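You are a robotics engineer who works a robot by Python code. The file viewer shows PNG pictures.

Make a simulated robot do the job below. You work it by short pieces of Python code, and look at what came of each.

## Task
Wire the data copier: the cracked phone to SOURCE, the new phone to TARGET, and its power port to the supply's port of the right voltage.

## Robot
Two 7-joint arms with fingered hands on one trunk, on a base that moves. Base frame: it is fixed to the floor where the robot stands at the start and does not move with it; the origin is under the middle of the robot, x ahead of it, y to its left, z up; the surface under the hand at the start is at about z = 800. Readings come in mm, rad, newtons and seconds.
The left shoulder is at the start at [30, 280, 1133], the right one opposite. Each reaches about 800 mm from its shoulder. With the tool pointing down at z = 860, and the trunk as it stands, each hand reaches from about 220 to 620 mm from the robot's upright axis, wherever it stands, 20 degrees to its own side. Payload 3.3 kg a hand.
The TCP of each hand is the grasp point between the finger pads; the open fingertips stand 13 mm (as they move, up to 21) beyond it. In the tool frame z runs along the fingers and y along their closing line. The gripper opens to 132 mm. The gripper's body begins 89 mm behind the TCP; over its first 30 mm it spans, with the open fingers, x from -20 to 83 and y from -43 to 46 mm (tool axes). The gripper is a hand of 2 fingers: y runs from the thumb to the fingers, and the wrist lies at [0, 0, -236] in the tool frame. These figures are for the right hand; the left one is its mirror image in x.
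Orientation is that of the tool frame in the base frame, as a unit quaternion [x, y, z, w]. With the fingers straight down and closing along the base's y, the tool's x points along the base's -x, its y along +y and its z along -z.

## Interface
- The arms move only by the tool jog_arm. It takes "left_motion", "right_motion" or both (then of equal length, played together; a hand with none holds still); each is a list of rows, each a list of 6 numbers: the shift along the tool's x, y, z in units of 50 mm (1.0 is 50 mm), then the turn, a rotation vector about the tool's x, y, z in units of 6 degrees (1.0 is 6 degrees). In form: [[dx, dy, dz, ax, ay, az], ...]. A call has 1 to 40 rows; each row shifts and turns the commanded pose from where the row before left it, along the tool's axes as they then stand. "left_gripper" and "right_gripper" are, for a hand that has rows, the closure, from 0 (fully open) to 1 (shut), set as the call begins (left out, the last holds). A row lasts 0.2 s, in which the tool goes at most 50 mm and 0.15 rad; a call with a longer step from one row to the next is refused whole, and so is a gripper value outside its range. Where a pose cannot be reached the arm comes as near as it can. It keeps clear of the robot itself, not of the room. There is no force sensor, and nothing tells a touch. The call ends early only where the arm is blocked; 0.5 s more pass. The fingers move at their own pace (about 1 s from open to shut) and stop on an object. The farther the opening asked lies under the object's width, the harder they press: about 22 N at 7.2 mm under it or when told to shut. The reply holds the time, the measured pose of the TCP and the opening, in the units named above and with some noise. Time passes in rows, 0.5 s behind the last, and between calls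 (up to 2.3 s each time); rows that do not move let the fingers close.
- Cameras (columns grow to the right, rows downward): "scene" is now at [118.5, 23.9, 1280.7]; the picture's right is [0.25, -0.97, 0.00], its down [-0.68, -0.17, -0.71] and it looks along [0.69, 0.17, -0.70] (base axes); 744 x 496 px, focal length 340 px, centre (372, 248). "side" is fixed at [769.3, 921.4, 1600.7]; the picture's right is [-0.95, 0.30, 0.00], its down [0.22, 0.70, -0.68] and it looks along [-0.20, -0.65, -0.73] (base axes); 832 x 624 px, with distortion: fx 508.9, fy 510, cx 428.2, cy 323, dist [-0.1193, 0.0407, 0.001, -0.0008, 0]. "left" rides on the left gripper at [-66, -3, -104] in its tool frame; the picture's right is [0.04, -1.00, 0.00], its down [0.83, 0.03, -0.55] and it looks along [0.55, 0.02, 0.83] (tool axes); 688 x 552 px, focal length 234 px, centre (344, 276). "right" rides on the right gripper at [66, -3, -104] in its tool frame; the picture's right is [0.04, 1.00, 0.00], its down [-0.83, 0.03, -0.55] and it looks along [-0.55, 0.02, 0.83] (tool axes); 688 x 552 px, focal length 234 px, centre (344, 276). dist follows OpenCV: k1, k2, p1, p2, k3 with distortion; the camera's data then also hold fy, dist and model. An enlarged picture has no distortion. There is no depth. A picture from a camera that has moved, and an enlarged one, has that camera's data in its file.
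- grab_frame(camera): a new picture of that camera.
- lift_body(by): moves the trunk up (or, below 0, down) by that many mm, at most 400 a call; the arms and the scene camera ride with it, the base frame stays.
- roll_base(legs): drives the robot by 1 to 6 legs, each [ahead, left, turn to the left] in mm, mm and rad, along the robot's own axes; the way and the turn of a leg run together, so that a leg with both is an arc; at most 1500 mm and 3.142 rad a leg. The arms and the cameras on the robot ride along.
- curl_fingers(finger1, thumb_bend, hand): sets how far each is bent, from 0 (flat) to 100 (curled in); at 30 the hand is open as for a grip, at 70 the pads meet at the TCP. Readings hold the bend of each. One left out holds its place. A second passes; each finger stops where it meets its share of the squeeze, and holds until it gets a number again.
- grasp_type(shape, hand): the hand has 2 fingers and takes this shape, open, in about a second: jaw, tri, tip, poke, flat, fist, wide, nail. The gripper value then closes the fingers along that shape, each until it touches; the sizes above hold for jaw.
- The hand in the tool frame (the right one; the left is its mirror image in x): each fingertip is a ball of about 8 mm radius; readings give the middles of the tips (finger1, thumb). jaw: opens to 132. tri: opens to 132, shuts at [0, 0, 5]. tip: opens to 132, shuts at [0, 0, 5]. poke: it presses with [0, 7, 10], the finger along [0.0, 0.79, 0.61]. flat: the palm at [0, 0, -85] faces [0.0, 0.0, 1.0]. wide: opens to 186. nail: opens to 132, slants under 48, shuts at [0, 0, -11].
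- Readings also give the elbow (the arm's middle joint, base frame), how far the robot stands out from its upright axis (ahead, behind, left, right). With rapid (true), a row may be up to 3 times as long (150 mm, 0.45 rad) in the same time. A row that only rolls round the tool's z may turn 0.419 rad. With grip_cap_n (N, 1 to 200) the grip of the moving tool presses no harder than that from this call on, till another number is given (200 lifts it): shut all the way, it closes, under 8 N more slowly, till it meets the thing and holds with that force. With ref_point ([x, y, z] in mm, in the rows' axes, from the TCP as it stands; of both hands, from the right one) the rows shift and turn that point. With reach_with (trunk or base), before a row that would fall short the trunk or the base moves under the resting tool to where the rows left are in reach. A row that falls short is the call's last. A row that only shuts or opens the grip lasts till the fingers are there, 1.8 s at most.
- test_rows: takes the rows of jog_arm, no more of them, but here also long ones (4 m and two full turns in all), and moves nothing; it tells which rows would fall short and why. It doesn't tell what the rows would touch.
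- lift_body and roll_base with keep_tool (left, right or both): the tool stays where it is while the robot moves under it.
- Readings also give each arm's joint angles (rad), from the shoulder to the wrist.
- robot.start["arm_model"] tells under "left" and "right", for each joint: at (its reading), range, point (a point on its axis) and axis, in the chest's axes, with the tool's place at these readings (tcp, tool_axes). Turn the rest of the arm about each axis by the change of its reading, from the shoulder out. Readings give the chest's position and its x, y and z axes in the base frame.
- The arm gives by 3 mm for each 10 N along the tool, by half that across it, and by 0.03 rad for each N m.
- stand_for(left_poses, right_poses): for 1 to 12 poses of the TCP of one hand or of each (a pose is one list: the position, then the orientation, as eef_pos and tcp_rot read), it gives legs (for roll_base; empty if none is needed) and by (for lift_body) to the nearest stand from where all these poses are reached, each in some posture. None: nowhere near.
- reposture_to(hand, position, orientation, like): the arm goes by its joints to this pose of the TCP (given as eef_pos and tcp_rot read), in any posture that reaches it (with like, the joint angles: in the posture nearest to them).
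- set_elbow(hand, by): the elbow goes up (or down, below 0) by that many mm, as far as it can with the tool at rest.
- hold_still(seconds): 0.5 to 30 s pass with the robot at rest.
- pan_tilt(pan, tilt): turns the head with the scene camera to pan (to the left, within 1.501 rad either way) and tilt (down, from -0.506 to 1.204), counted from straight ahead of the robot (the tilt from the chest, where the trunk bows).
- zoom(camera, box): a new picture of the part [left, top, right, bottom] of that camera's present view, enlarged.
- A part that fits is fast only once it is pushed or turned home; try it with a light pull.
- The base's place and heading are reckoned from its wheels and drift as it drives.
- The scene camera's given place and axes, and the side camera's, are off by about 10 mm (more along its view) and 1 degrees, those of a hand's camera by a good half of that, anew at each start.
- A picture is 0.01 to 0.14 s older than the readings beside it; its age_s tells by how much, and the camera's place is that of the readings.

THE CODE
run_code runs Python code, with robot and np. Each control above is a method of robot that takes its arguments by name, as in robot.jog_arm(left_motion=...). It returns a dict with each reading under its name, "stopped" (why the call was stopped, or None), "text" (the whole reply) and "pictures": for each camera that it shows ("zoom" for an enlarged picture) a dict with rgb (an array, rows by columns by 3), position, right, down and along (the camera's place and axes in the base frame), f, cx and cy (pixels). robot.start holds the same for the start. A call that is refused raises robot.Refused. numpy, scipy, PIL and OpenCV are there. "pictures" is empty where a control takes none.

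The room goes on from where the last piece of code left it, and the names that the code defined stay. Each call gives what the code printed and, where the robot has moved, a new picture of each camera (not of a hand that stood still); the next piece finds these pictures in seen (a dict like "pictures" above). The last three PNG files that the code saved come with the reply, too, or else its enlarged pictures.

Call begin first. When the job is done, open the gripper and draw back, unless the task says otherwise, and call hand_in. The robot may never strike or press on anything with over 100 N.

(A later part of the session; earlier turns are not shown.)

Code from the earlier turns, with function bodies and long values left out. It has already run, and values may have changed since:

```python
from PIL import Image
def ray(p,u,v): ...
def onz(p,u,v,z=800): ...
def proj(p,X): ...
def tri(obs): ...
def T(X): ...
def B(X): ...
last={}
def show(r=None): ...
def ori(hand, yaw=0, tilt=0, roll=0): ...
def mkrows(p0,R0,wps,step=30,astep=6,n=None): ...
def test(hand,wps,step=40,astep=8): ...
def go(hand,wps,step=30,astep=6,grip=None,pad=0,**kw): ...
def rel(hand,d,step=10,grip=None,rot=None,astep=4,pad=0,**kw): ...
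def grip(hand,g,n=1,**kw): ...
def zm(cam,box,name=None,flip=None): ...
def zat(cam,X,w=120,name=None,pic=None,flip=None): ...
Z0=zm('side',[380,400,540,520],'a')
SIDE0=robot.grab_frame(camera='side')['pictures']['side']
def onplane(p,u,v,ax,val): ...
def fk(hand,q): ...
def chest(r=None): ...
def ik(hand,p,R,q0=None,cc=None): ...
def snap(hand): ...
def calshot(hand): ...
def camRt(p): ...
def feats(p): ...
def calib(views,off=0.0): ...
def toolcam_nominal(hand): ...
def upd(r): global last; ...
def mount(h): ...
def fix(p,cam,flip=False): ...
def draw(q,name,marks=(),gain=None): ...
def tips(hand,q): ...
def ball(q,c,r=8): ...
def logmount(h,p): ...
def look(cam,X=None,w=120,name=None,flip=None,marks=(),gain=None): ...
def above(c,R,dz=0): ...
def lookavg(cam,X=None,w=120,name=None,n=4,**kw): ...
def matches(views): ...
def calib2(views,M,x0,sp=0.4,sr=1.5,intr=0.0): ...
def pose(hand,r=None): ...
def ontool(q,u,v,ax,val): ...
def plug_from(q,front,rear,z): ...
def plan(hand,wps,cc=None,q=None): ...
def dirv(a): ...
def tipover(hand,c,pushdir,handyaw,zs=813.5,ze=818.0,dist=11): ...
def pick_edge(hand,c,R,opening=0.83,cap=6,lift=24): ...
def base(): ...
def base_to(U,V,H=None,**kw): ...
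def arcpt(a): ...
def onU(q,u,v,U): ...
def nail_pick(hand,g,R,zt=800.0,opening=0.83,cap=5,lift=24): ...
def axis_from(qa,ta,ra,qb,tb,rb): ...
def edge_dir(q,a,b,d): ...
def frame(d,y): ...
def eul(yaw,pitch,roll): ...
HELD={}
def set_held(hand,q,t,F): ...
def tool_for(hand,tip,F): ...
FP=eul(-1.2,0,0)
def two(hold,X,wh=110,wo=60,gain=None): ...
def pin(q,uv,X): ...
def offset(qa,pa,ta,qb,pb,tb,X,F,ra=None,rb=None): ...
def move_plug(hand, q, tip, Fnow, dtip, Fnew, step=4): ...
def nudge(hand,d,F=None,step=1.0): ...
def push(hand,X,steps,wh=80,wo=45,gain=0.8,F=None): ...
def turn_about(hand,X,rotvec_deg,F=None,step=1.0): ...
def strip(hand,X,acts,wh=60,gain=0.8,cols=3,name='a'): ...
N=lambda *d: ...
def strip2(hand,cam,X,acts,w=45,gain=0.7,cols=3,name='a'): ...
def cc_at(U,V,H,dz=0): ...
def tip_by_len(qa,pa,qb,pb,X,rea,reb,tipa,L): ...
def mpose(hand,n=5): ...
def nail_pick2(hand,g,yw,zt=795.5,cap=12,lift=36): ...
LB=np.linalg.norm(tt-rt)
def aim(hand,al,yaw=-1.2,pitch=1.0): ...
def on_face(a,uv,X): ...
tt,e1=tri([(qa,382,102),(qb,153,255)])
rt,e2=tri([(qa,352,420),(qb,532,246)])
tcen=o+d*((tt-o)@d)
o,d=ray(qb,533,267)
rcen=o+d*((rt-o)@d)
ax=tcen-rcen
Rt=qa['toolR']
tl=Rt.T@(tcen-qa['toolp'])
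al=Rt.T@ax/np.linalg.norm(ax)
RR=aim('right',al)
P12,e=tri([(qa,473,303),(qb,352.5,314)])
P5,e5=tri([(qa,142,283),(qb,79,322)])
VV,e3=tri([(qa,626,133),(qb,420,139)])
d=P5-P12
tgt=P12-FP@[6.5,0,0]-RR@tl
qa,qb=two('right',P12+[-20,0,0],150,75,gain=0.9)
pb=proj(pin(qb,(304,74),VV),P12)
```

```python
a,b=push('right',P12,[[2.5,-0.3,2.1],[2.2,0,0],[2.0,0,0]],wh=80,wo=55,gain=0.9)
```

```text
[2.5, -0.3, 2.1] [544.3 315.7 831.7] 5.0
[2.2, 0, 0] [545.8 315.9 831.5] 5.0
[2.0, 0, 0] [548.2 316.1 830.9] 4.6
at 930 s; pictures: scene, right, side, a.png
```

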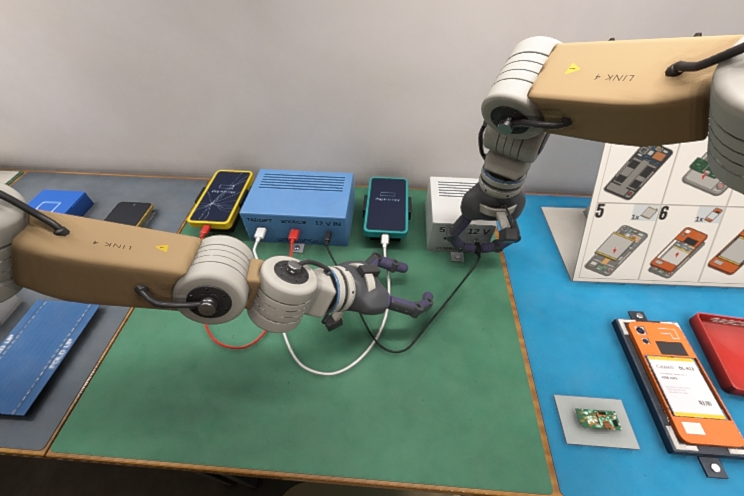

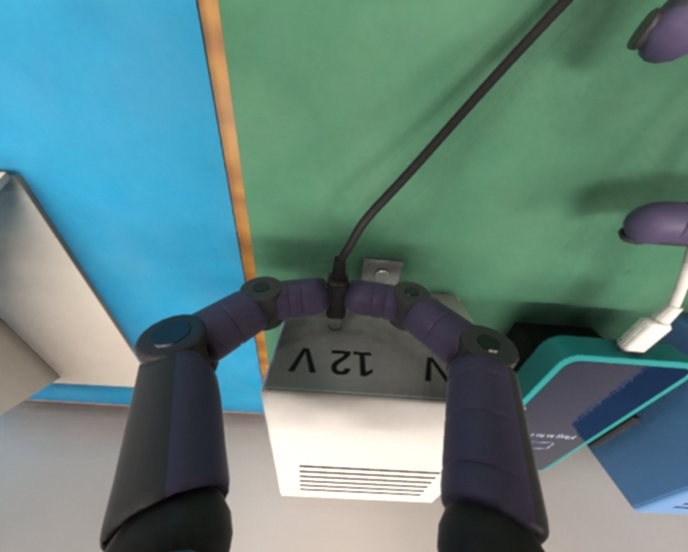

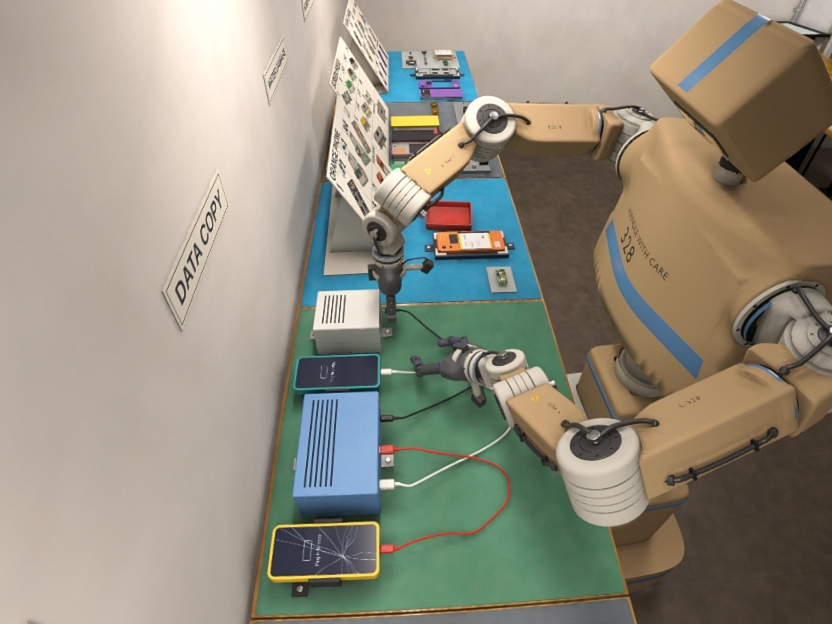

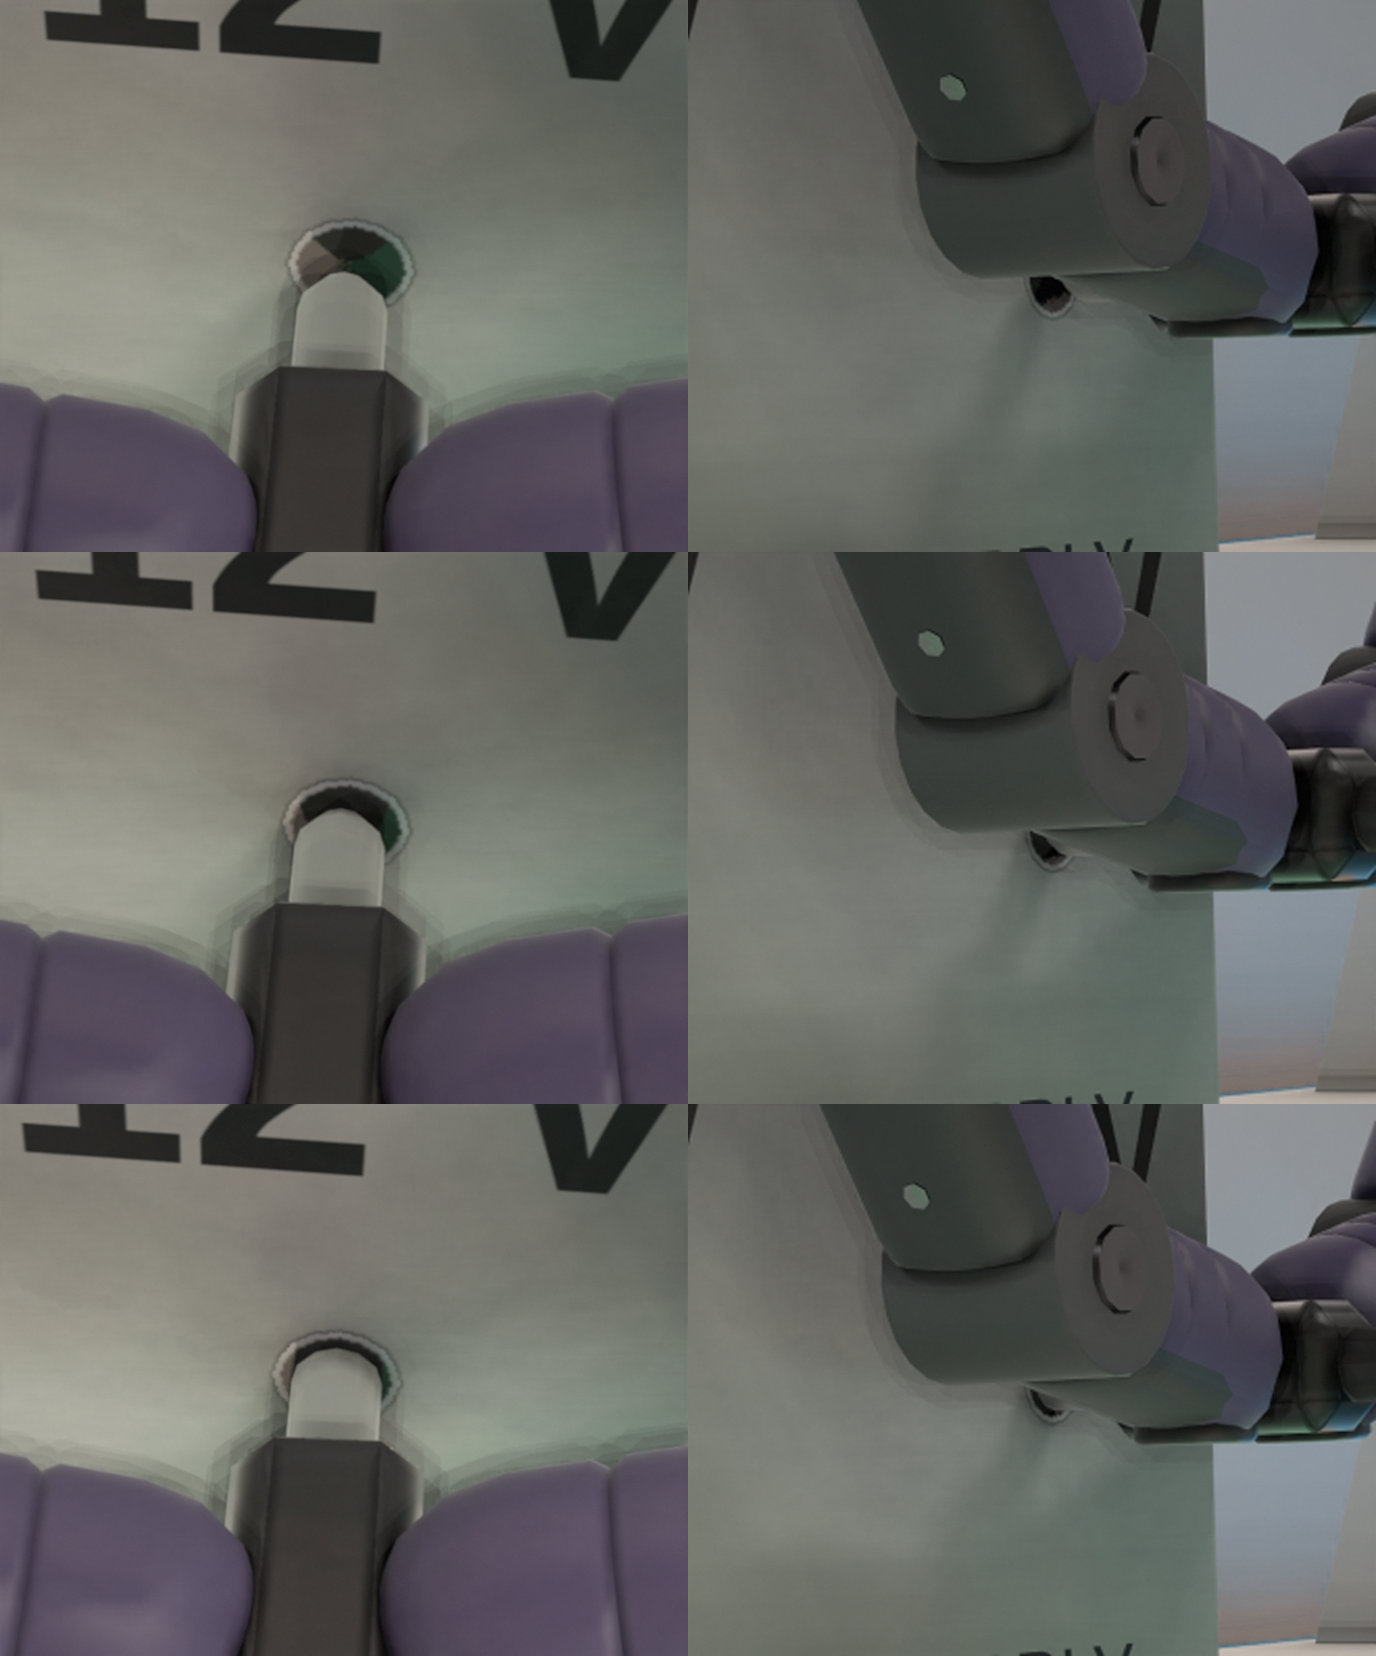

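```python
a,b=push('right',P12,[[3.0,-0.2,0],[3.0,0,0],[3.0,0,0]],wh=80,wo=55,gain=0.8)
```

```text
[3.0, -0.2, 0] [549.8 316.1 831.8] 4.3
[3.0, 0, 0] [552.  315.9 830.9] 4.0
[3.0, 0, 0] [553.5 316.5 830.3] 4.0
at 933 s; pictures: scene, right, side, a.png
```

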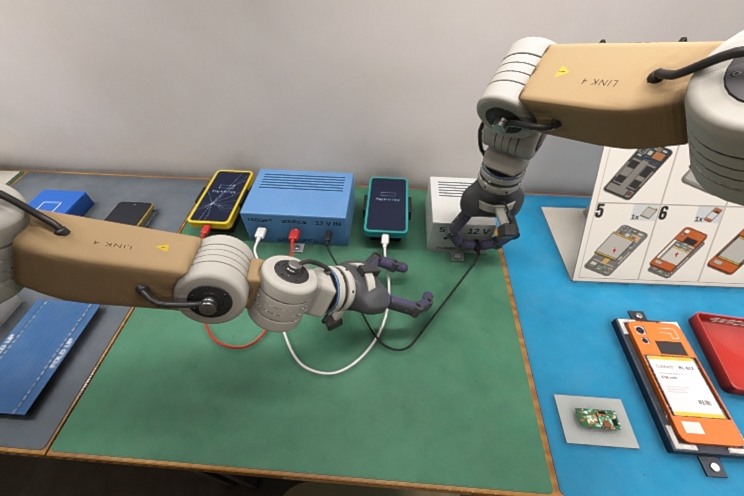

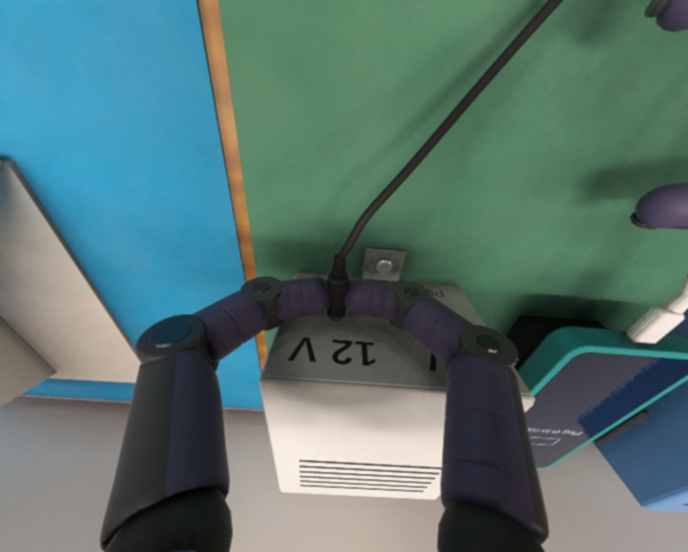

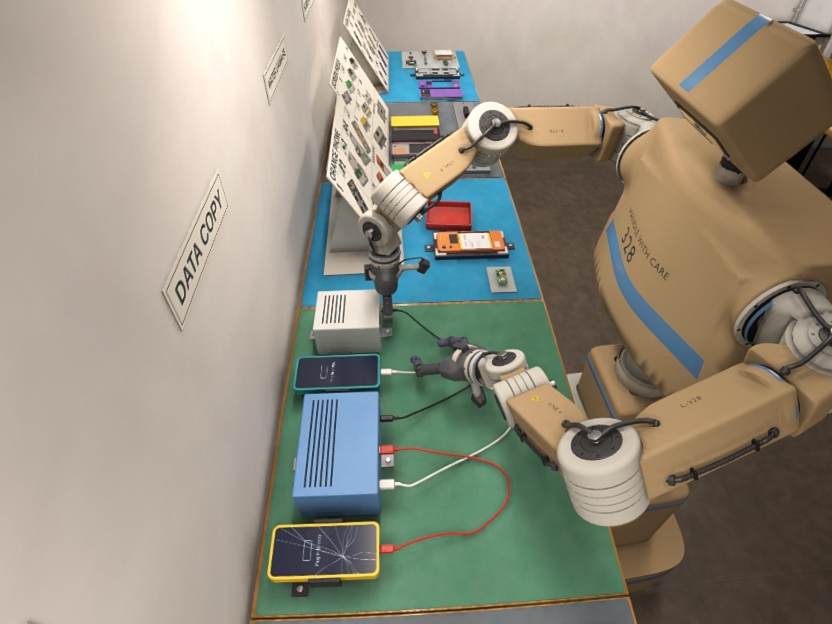

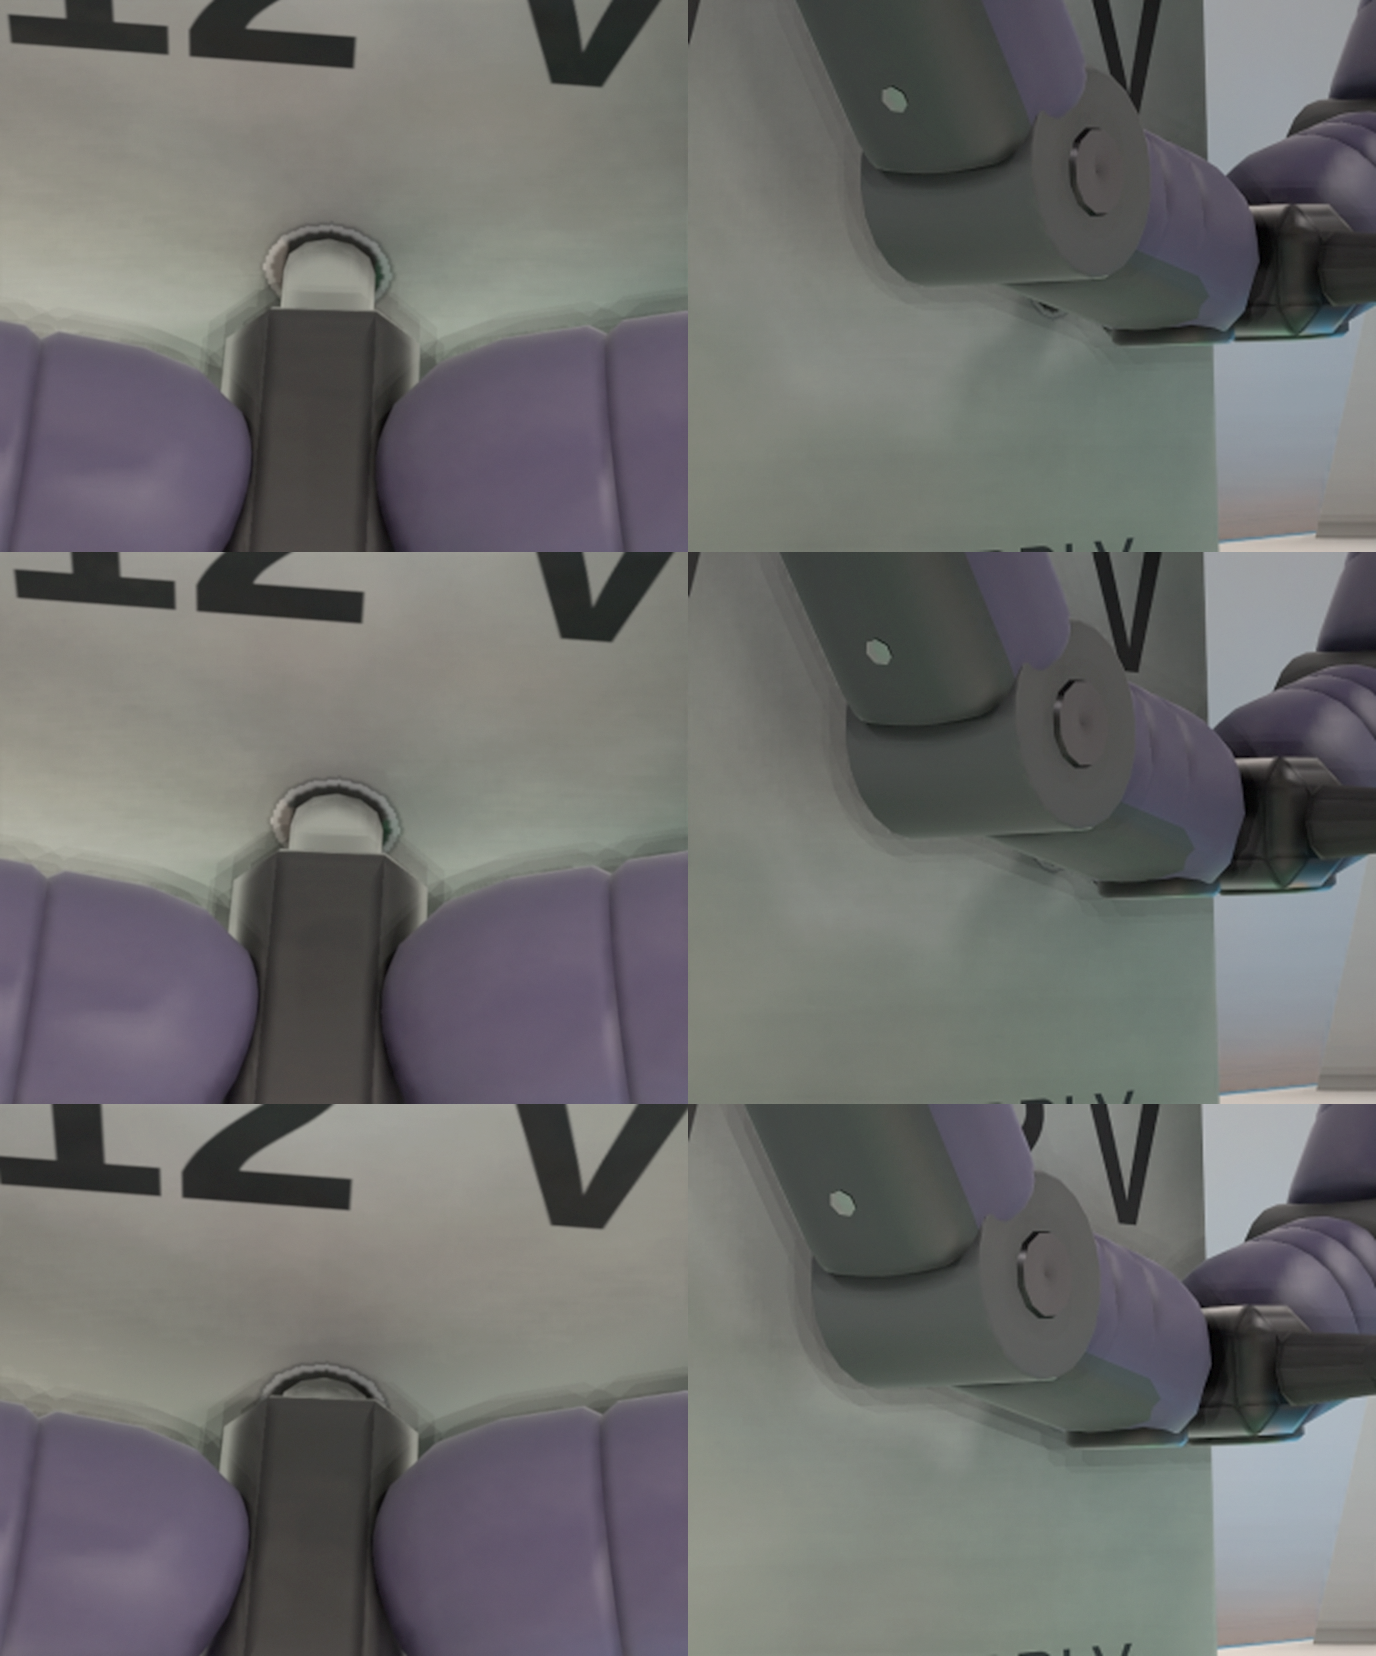

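```python
a,b=push('right',P12,[[2.0,0,0],[1.5,0,0],[1.2,0,0]],wh=80,wo=55,gain=0.8)
```

```text
[2.0, 0, 0] [557.  317.8 831.8] 4.0
[1.5, 0, 0] [557.2 317.7 832.1] 4.0
[1.2, 0, 0] [556.1 316.5 831.9] 4.0
at 935 s; pictures: scene, side, a.png
```

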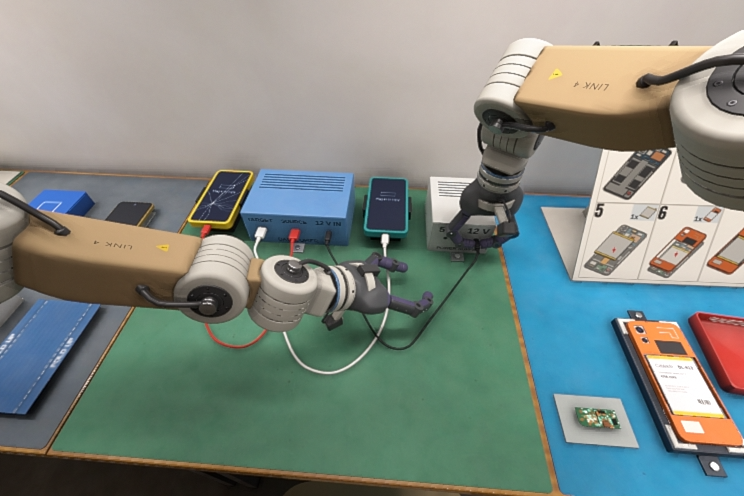

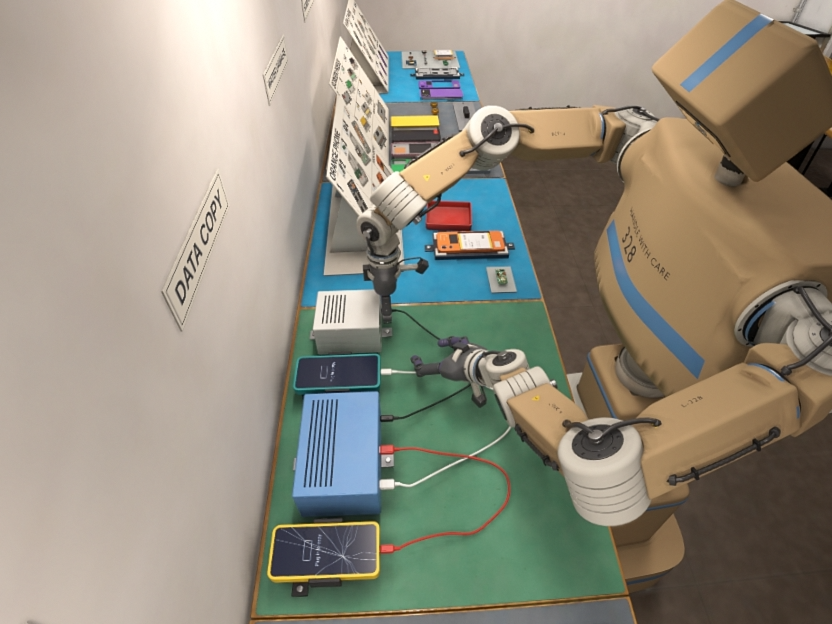

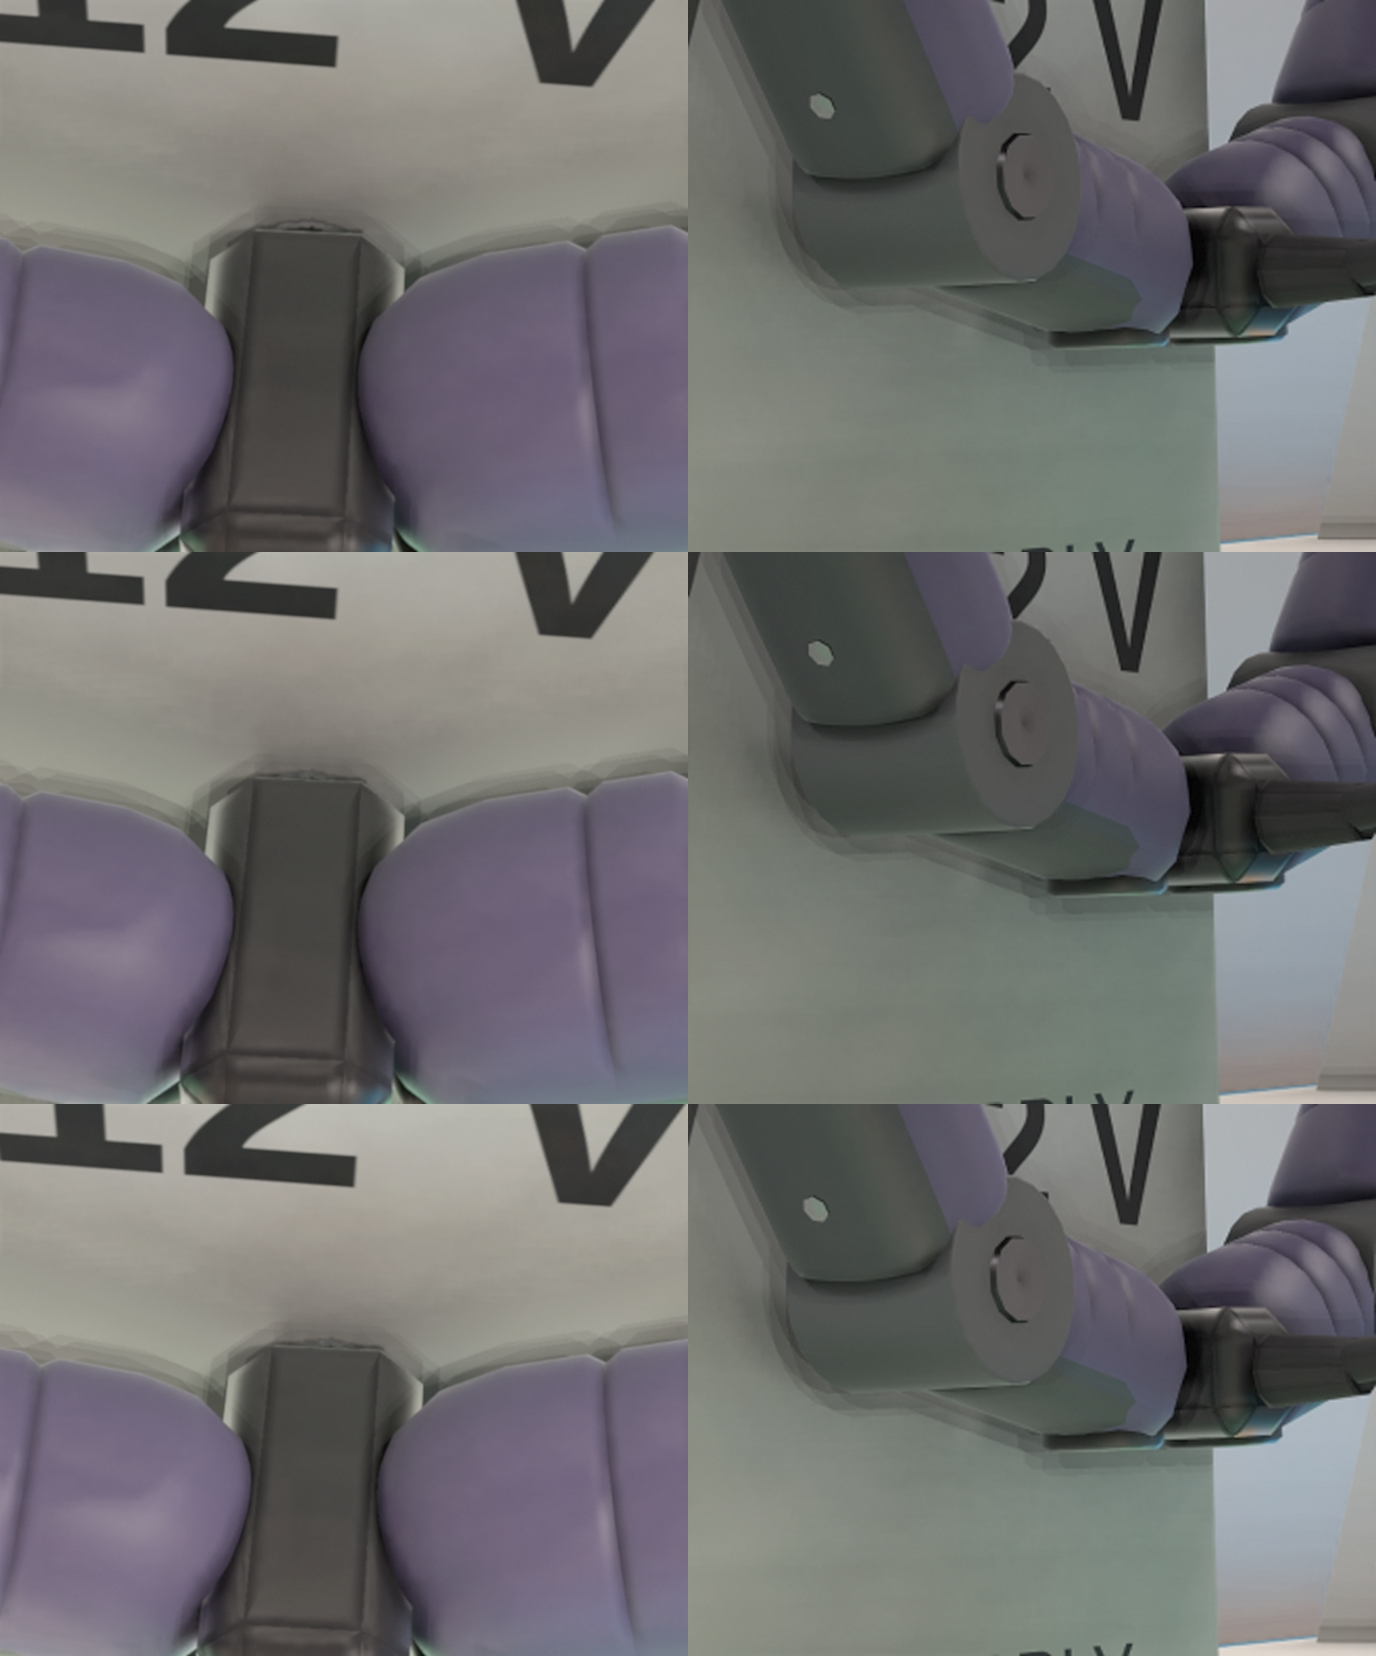

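```python
nudge('right',[-5.0,0,0],step=1); a=look('right',P12,80); print(a['toolp'])
grip('right',1.0,n=3,grip_cap_n=3)
nudge('right',[-2.5,0,0],step=0.6); a2=look('right',P12,80); print(a2['toolp'],last['right_opening'])
grip('right',0.83,n=5); print(last['right_opening'])
nudge('right',[-4,0,0],step=3)
rel('right',[0,0,30],step=8)
b=look('left',P12+[-10,0,0],45,'b',gain=0.8)
a4=look('right',P12,80)
Image.fromarray((255*(np.hstack([a['rgb'],a2['rgb'],a4['rgb']])/255.)**0.8).astype(np.uint8)).save('a.png')
```

```text
[556.7 316.1 831.7]
[556.1 317.2 830.8] 5.3
23.6
at 942 s; pictures: scene, right, side, b.png
```

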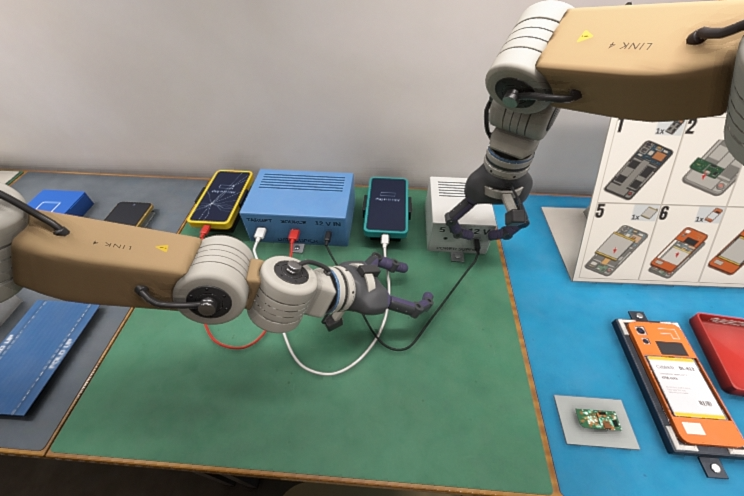

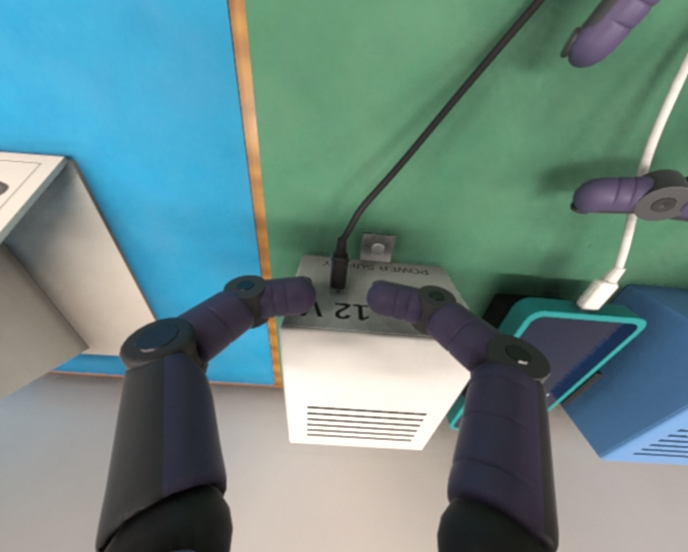

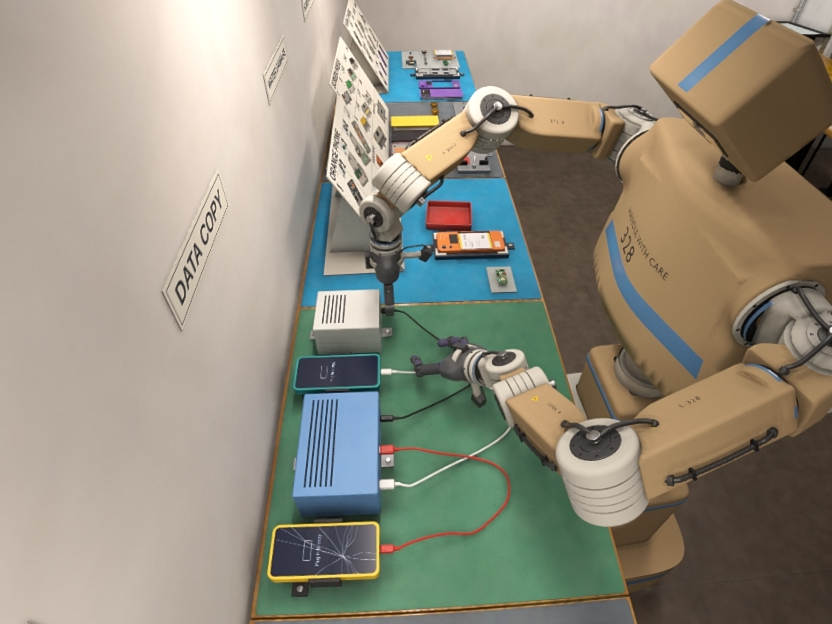

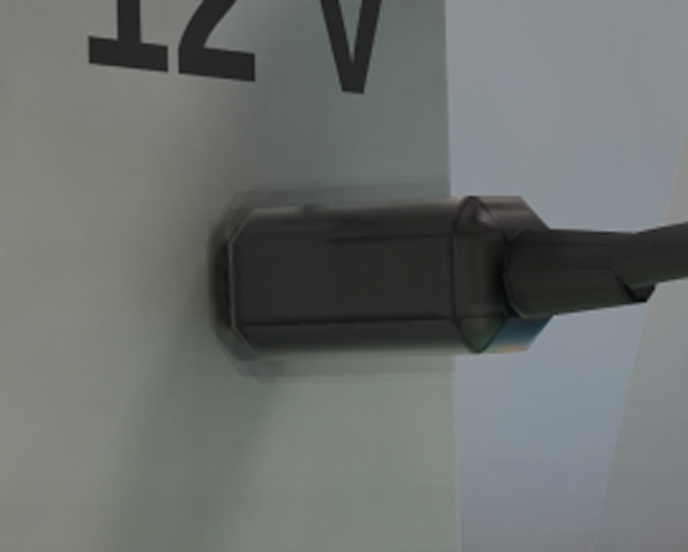

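```python
Image.fromarray((255*(np.vstack([np.hstack([a['rgb'],a2['rgb']]),np.hstack([a4['rgb'],look('right',P12,45)['rgb']])])/255.)**0.8).astype(np.uint8)).save('a.png')
```

```text
at 942 s; pictures: a.png
```

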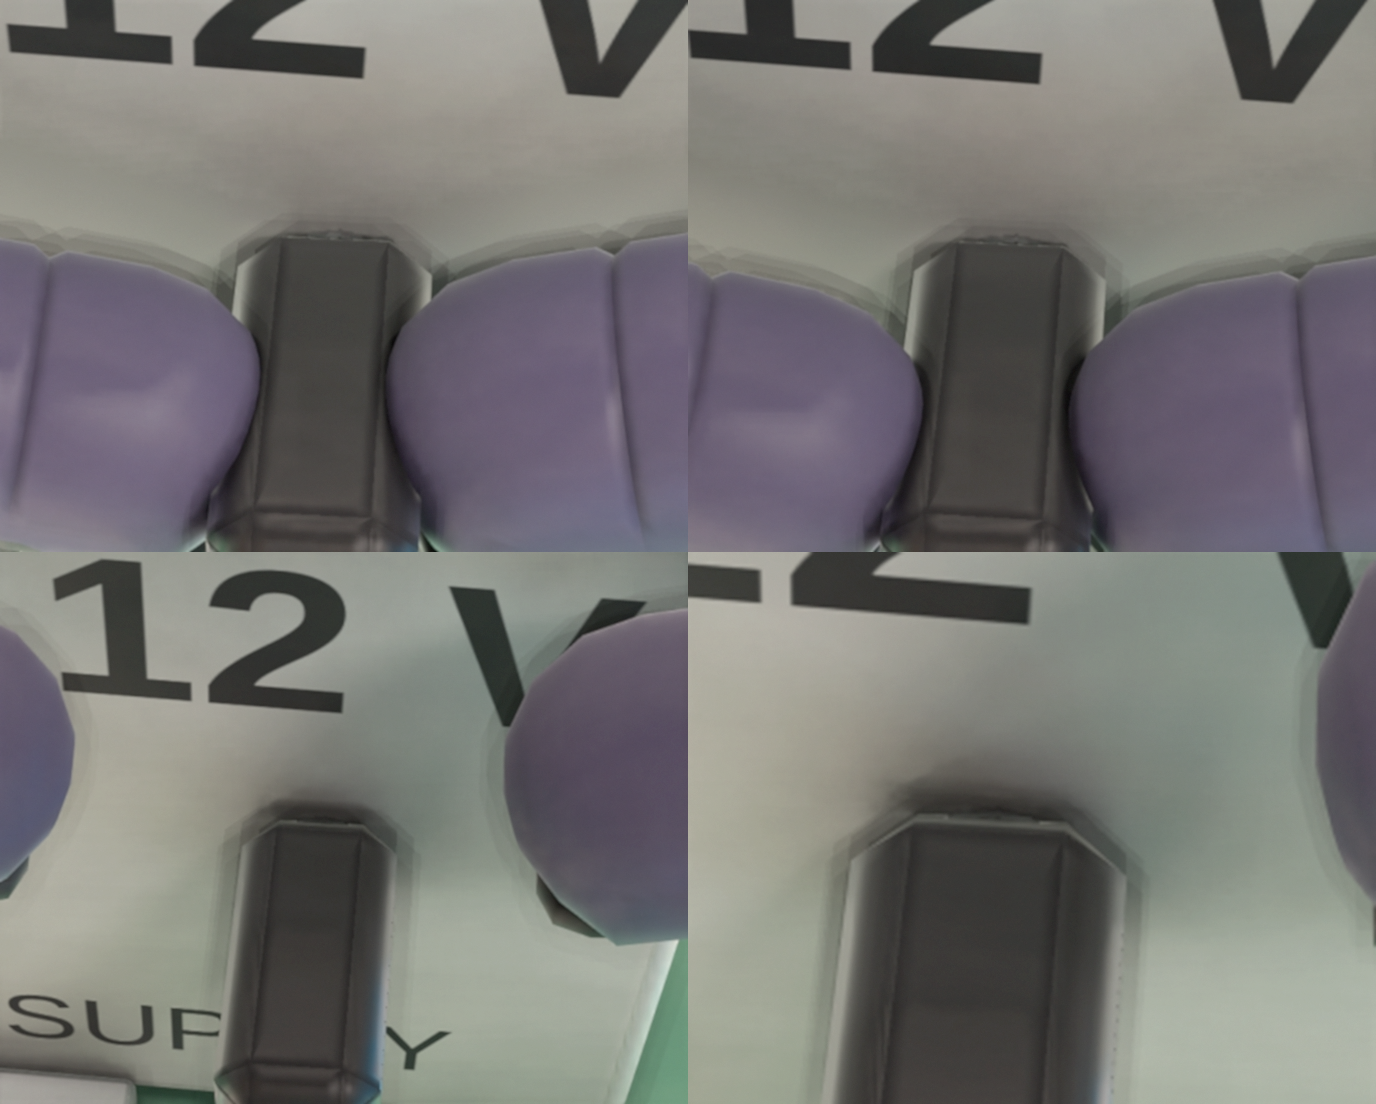

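```python
go('right',[([520,316,930],ori('right',0)),([400,250,980],ori('right',0))],step=35)
go('left',[([465,445,900],ori('left',-56,58)),([420,600,960],ori('left',-30,35)),([380,780,990],ori('left',0,0))],step=35,astep=7)
qs=look('scene',[500,560,820],460,'a')
print(type(SIDE0), type(Z0))
im0=SIDE0['rgb'] if isinstance(SIDE0,dict) else SIDE0
Image.fromarray(im0).save('b.png')
im1=Z0['rgb'] if isinstance(Z0,dict) else Z0
Image.fromarray(im1).save('c.png')
```

```text
<class 'dict'> <class 'dict'>
at 948 s; pictures: scene, right, left, side, a.png, b.png, c.png
```

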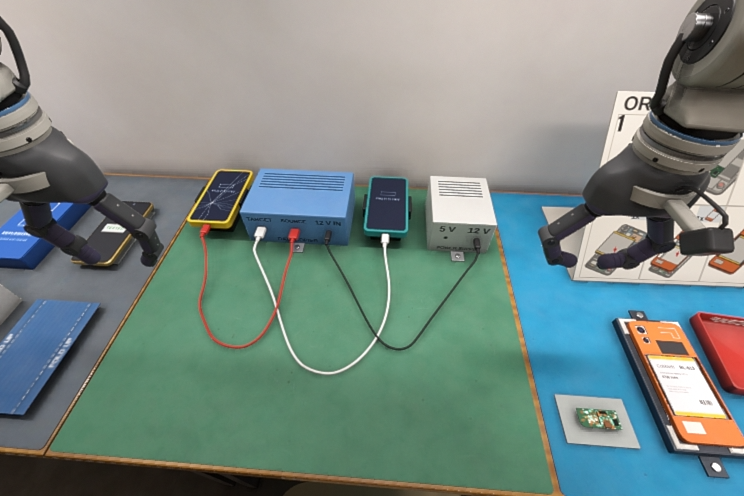

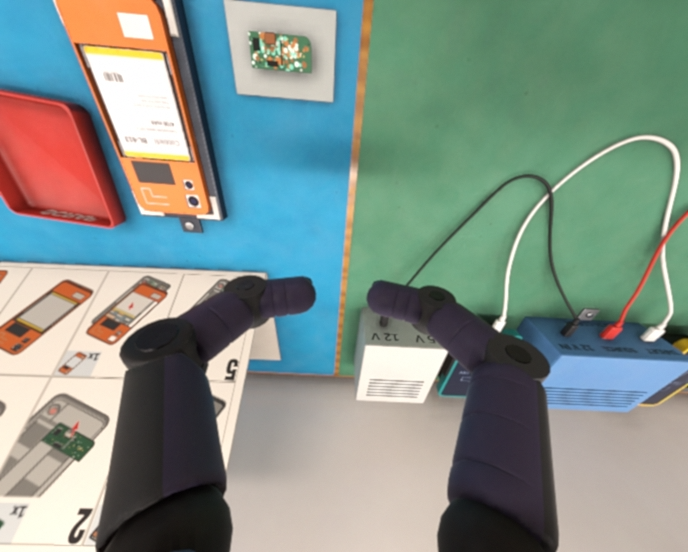

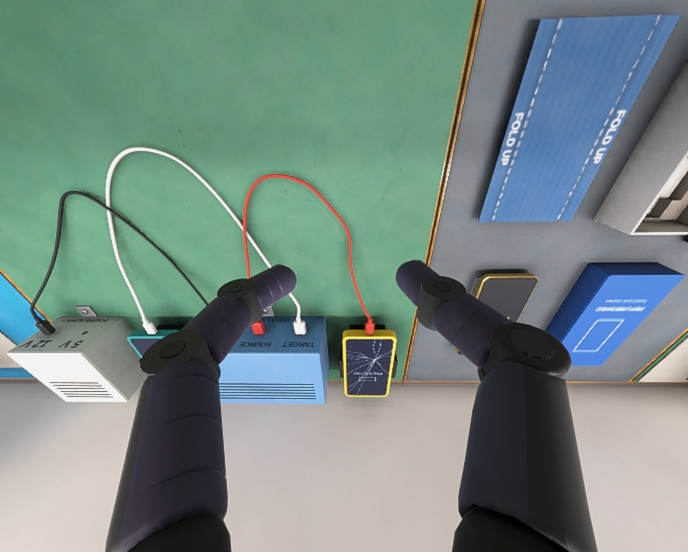

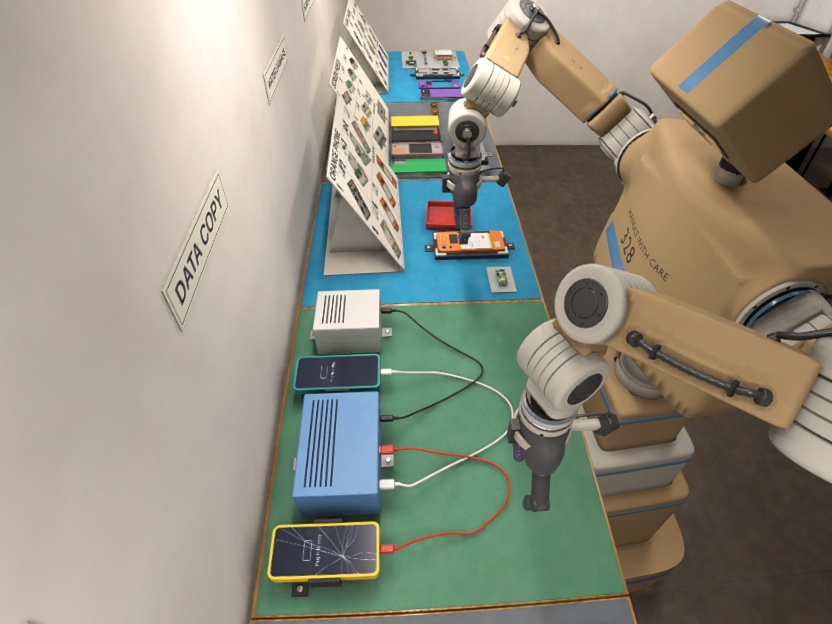

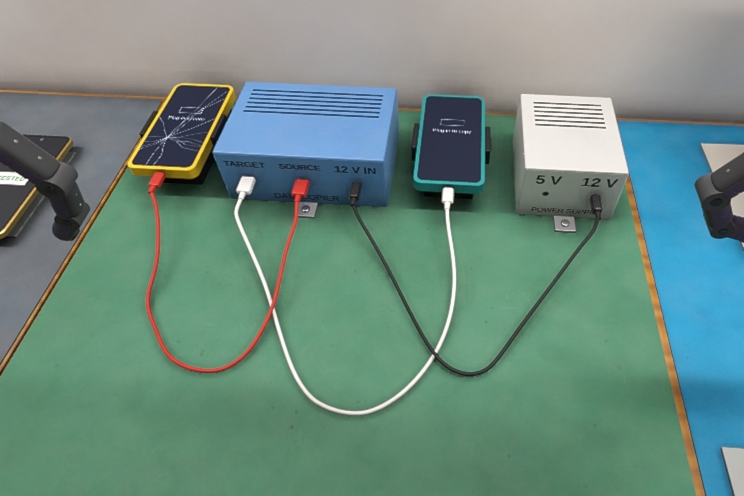

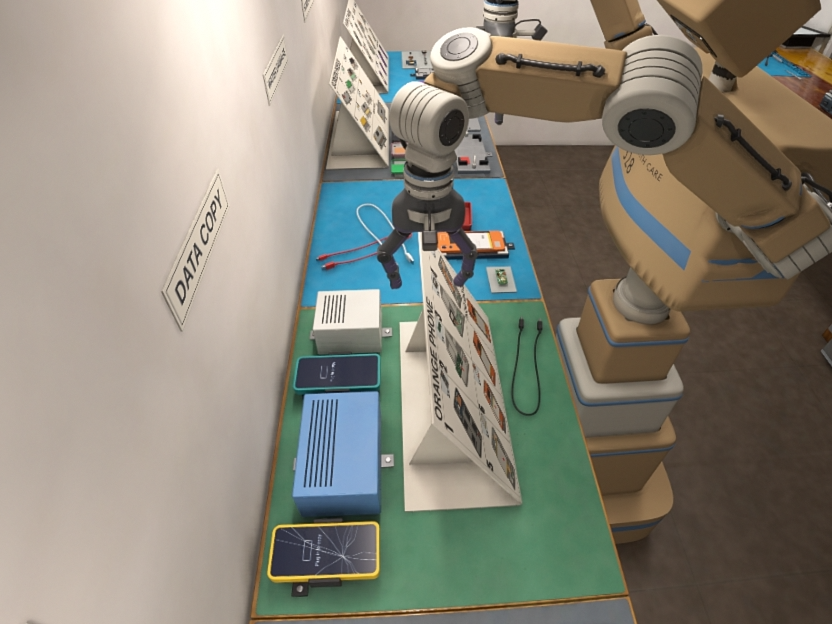

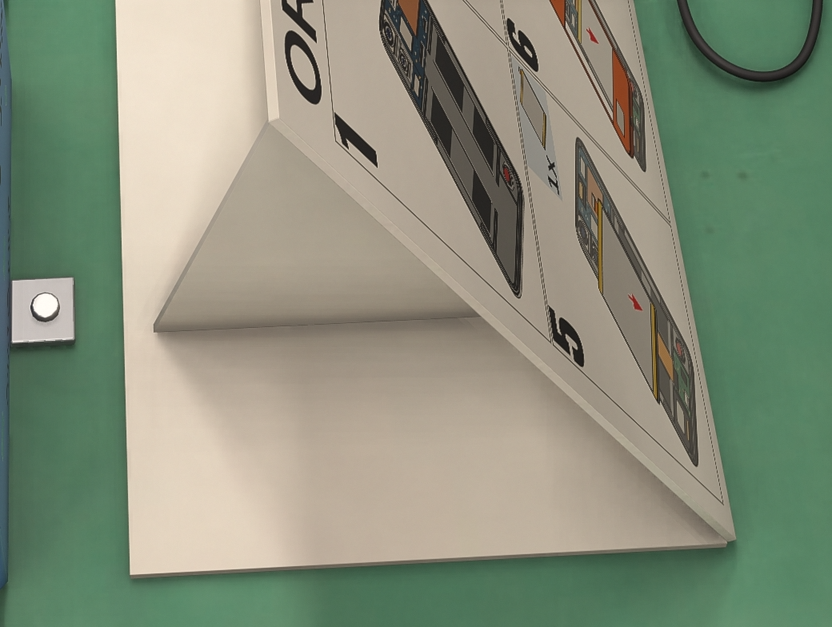

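```python
def chain(q,pts,zs):
    X=np.array([onz(q,u,v,z=z) for (u,v),z in zip(pts,zs)]); s=np.r_[0,np.cumsum(np.linalg.norm(np.diff(X,axis=0),axis=1))]
    for x,t in zip(X,s): print(np.round(x).astype(int).tolist(),round(t),end=' | ')
    print(); return X,s
print('white'); chain(qs,[(447,210),(453,270),(450,315),(436,355),(400,396),(355,413),(310,397),(284,345),(268,295),(250,250),(237,212)],[840,822,808,802,802,802,802,802,806,822,838])
print('red'); chain(qs,[(297,202),(285,255),(274,305),(245,353),(205,371),(168,353),(149,305),(156,255),(152,196)],[840,824,810,802,802,802,806,822,840])
print('black'); chain(qs,[(354,205),(385,265),(410,315),(436,355),(470,374),(505,347),(540,300),(575,255),(598,218)],[840,825,812,806,802,802,808,825,840])
print(onz(qs,306,209,z=805), onz(qs,565,223,z=805))
for px in [(400,322),(406,509),(521,503)]: print(onz(SIDE0,*px,z=803))
print(onz(SIDE0,388,460,z=805))
show()
```

```text
white
[542, 480, 840] 0 | [474, 471, 822] 71 | [428, 472, 808] 119 | [386, 485, 802] 163 | [343, 516, 802] 217 | [325, 556, 802] 260 | [338, 600, 802] 306 | [389, 636, 802] 368 | [443, 664, 806] 429 | [489, 692, 822] 485 | [528, 713, 838] 533 | 
red
[545, 649, 840] 0 | [483, 652, 824] 65 | [429, 654, 810] 120 | [378, 672, 802] 175 | [358, 706, 802] 214 | [374, 748, 802] 259 | [424, 785, 806] 321 | [477, 792, 822] 377 | [545, 816, 840] 452 | 
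black
[544, 584, 840] 0 | [475, 543, 825] 82 | [424, 513, 812] 143 | [384, 485, 806] 191 | [368, 451, 802] 229 | [399, 417, 802] 274 | [451, 379, 808] 339 | [499, 340, 825] 403 | [540, 313, 840] 454 | 
[565.3 648.5 805. ] [560.  340.5 805. ]
[605.2 190.5 803. ]
[704.4 592.4 803. ]
[522.5 639.6 803. ]
[710.4 499.6 805. ]
left T [381.9 780.3 991.4] x [1.0, 0.0, 0.003] z [0.003, -0.006, -1.0] open 50.8 q [2.389, 0.628, -2.159, 1.934, -1.267, 0.539, 1.15] elb [ 219.5  919.4 1323.4]
right T [399.8 252.  980.5] x [-1.0, -0.0, 0.001] z [-0.001, 0.006, -1.0] open 23.5 q [2.321, 0.555, -2.053, 1.997, -1.25, 0.508, 1.435] elb [ 284.    75.6 1323.7]
t 947.7 base [ 28.6 475.2] 3.03 chest [  37.3  475.1 1159.5] travel [-442.0, 319.0]
at 948 s; pictures: none, as the robot has not moved
```

```python
upd(robot.grasp_type(shape='jaw',hand='right'))
R=ori('left',-135)
wps=[([398,765,920],ori('left',-70)),([398,763,845],R)]
r=test('left',wps+[([398,763,814],R),([458,888,820],ori('left',-95))])
if 'every row' in r['text']: go('left',wps,step=30,astep=8,grip=0.8)
q=look('left',[398,763,803],250,'a')
R2=ori('right',143)
wps=[([440,360,920],ori('right',70)),([450,375,850],R2)]
r=test('right',wps+[([450,375,814],R2),([462,280,820],ori('right',95))])
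if 'every row' in r['text']: go('right',wps,step=30,astep=8,grip=0.8)
q2=look('right',[450,375,808],250,'b')
```

```text
every row is in reach
left fingertips at the last pose, as now bent (base frame): [[630.0, 760.0, 816.0], [693.0, 738.0, 816.0]]
every row is in reach
right fingertips at the last pose, as now bent (base frame): [[442.0, 170.0, 814.0], [589.0, 145.0, 814.0]]
at 958 s; pictures: scene, right, left, side, a.png, b.png
```

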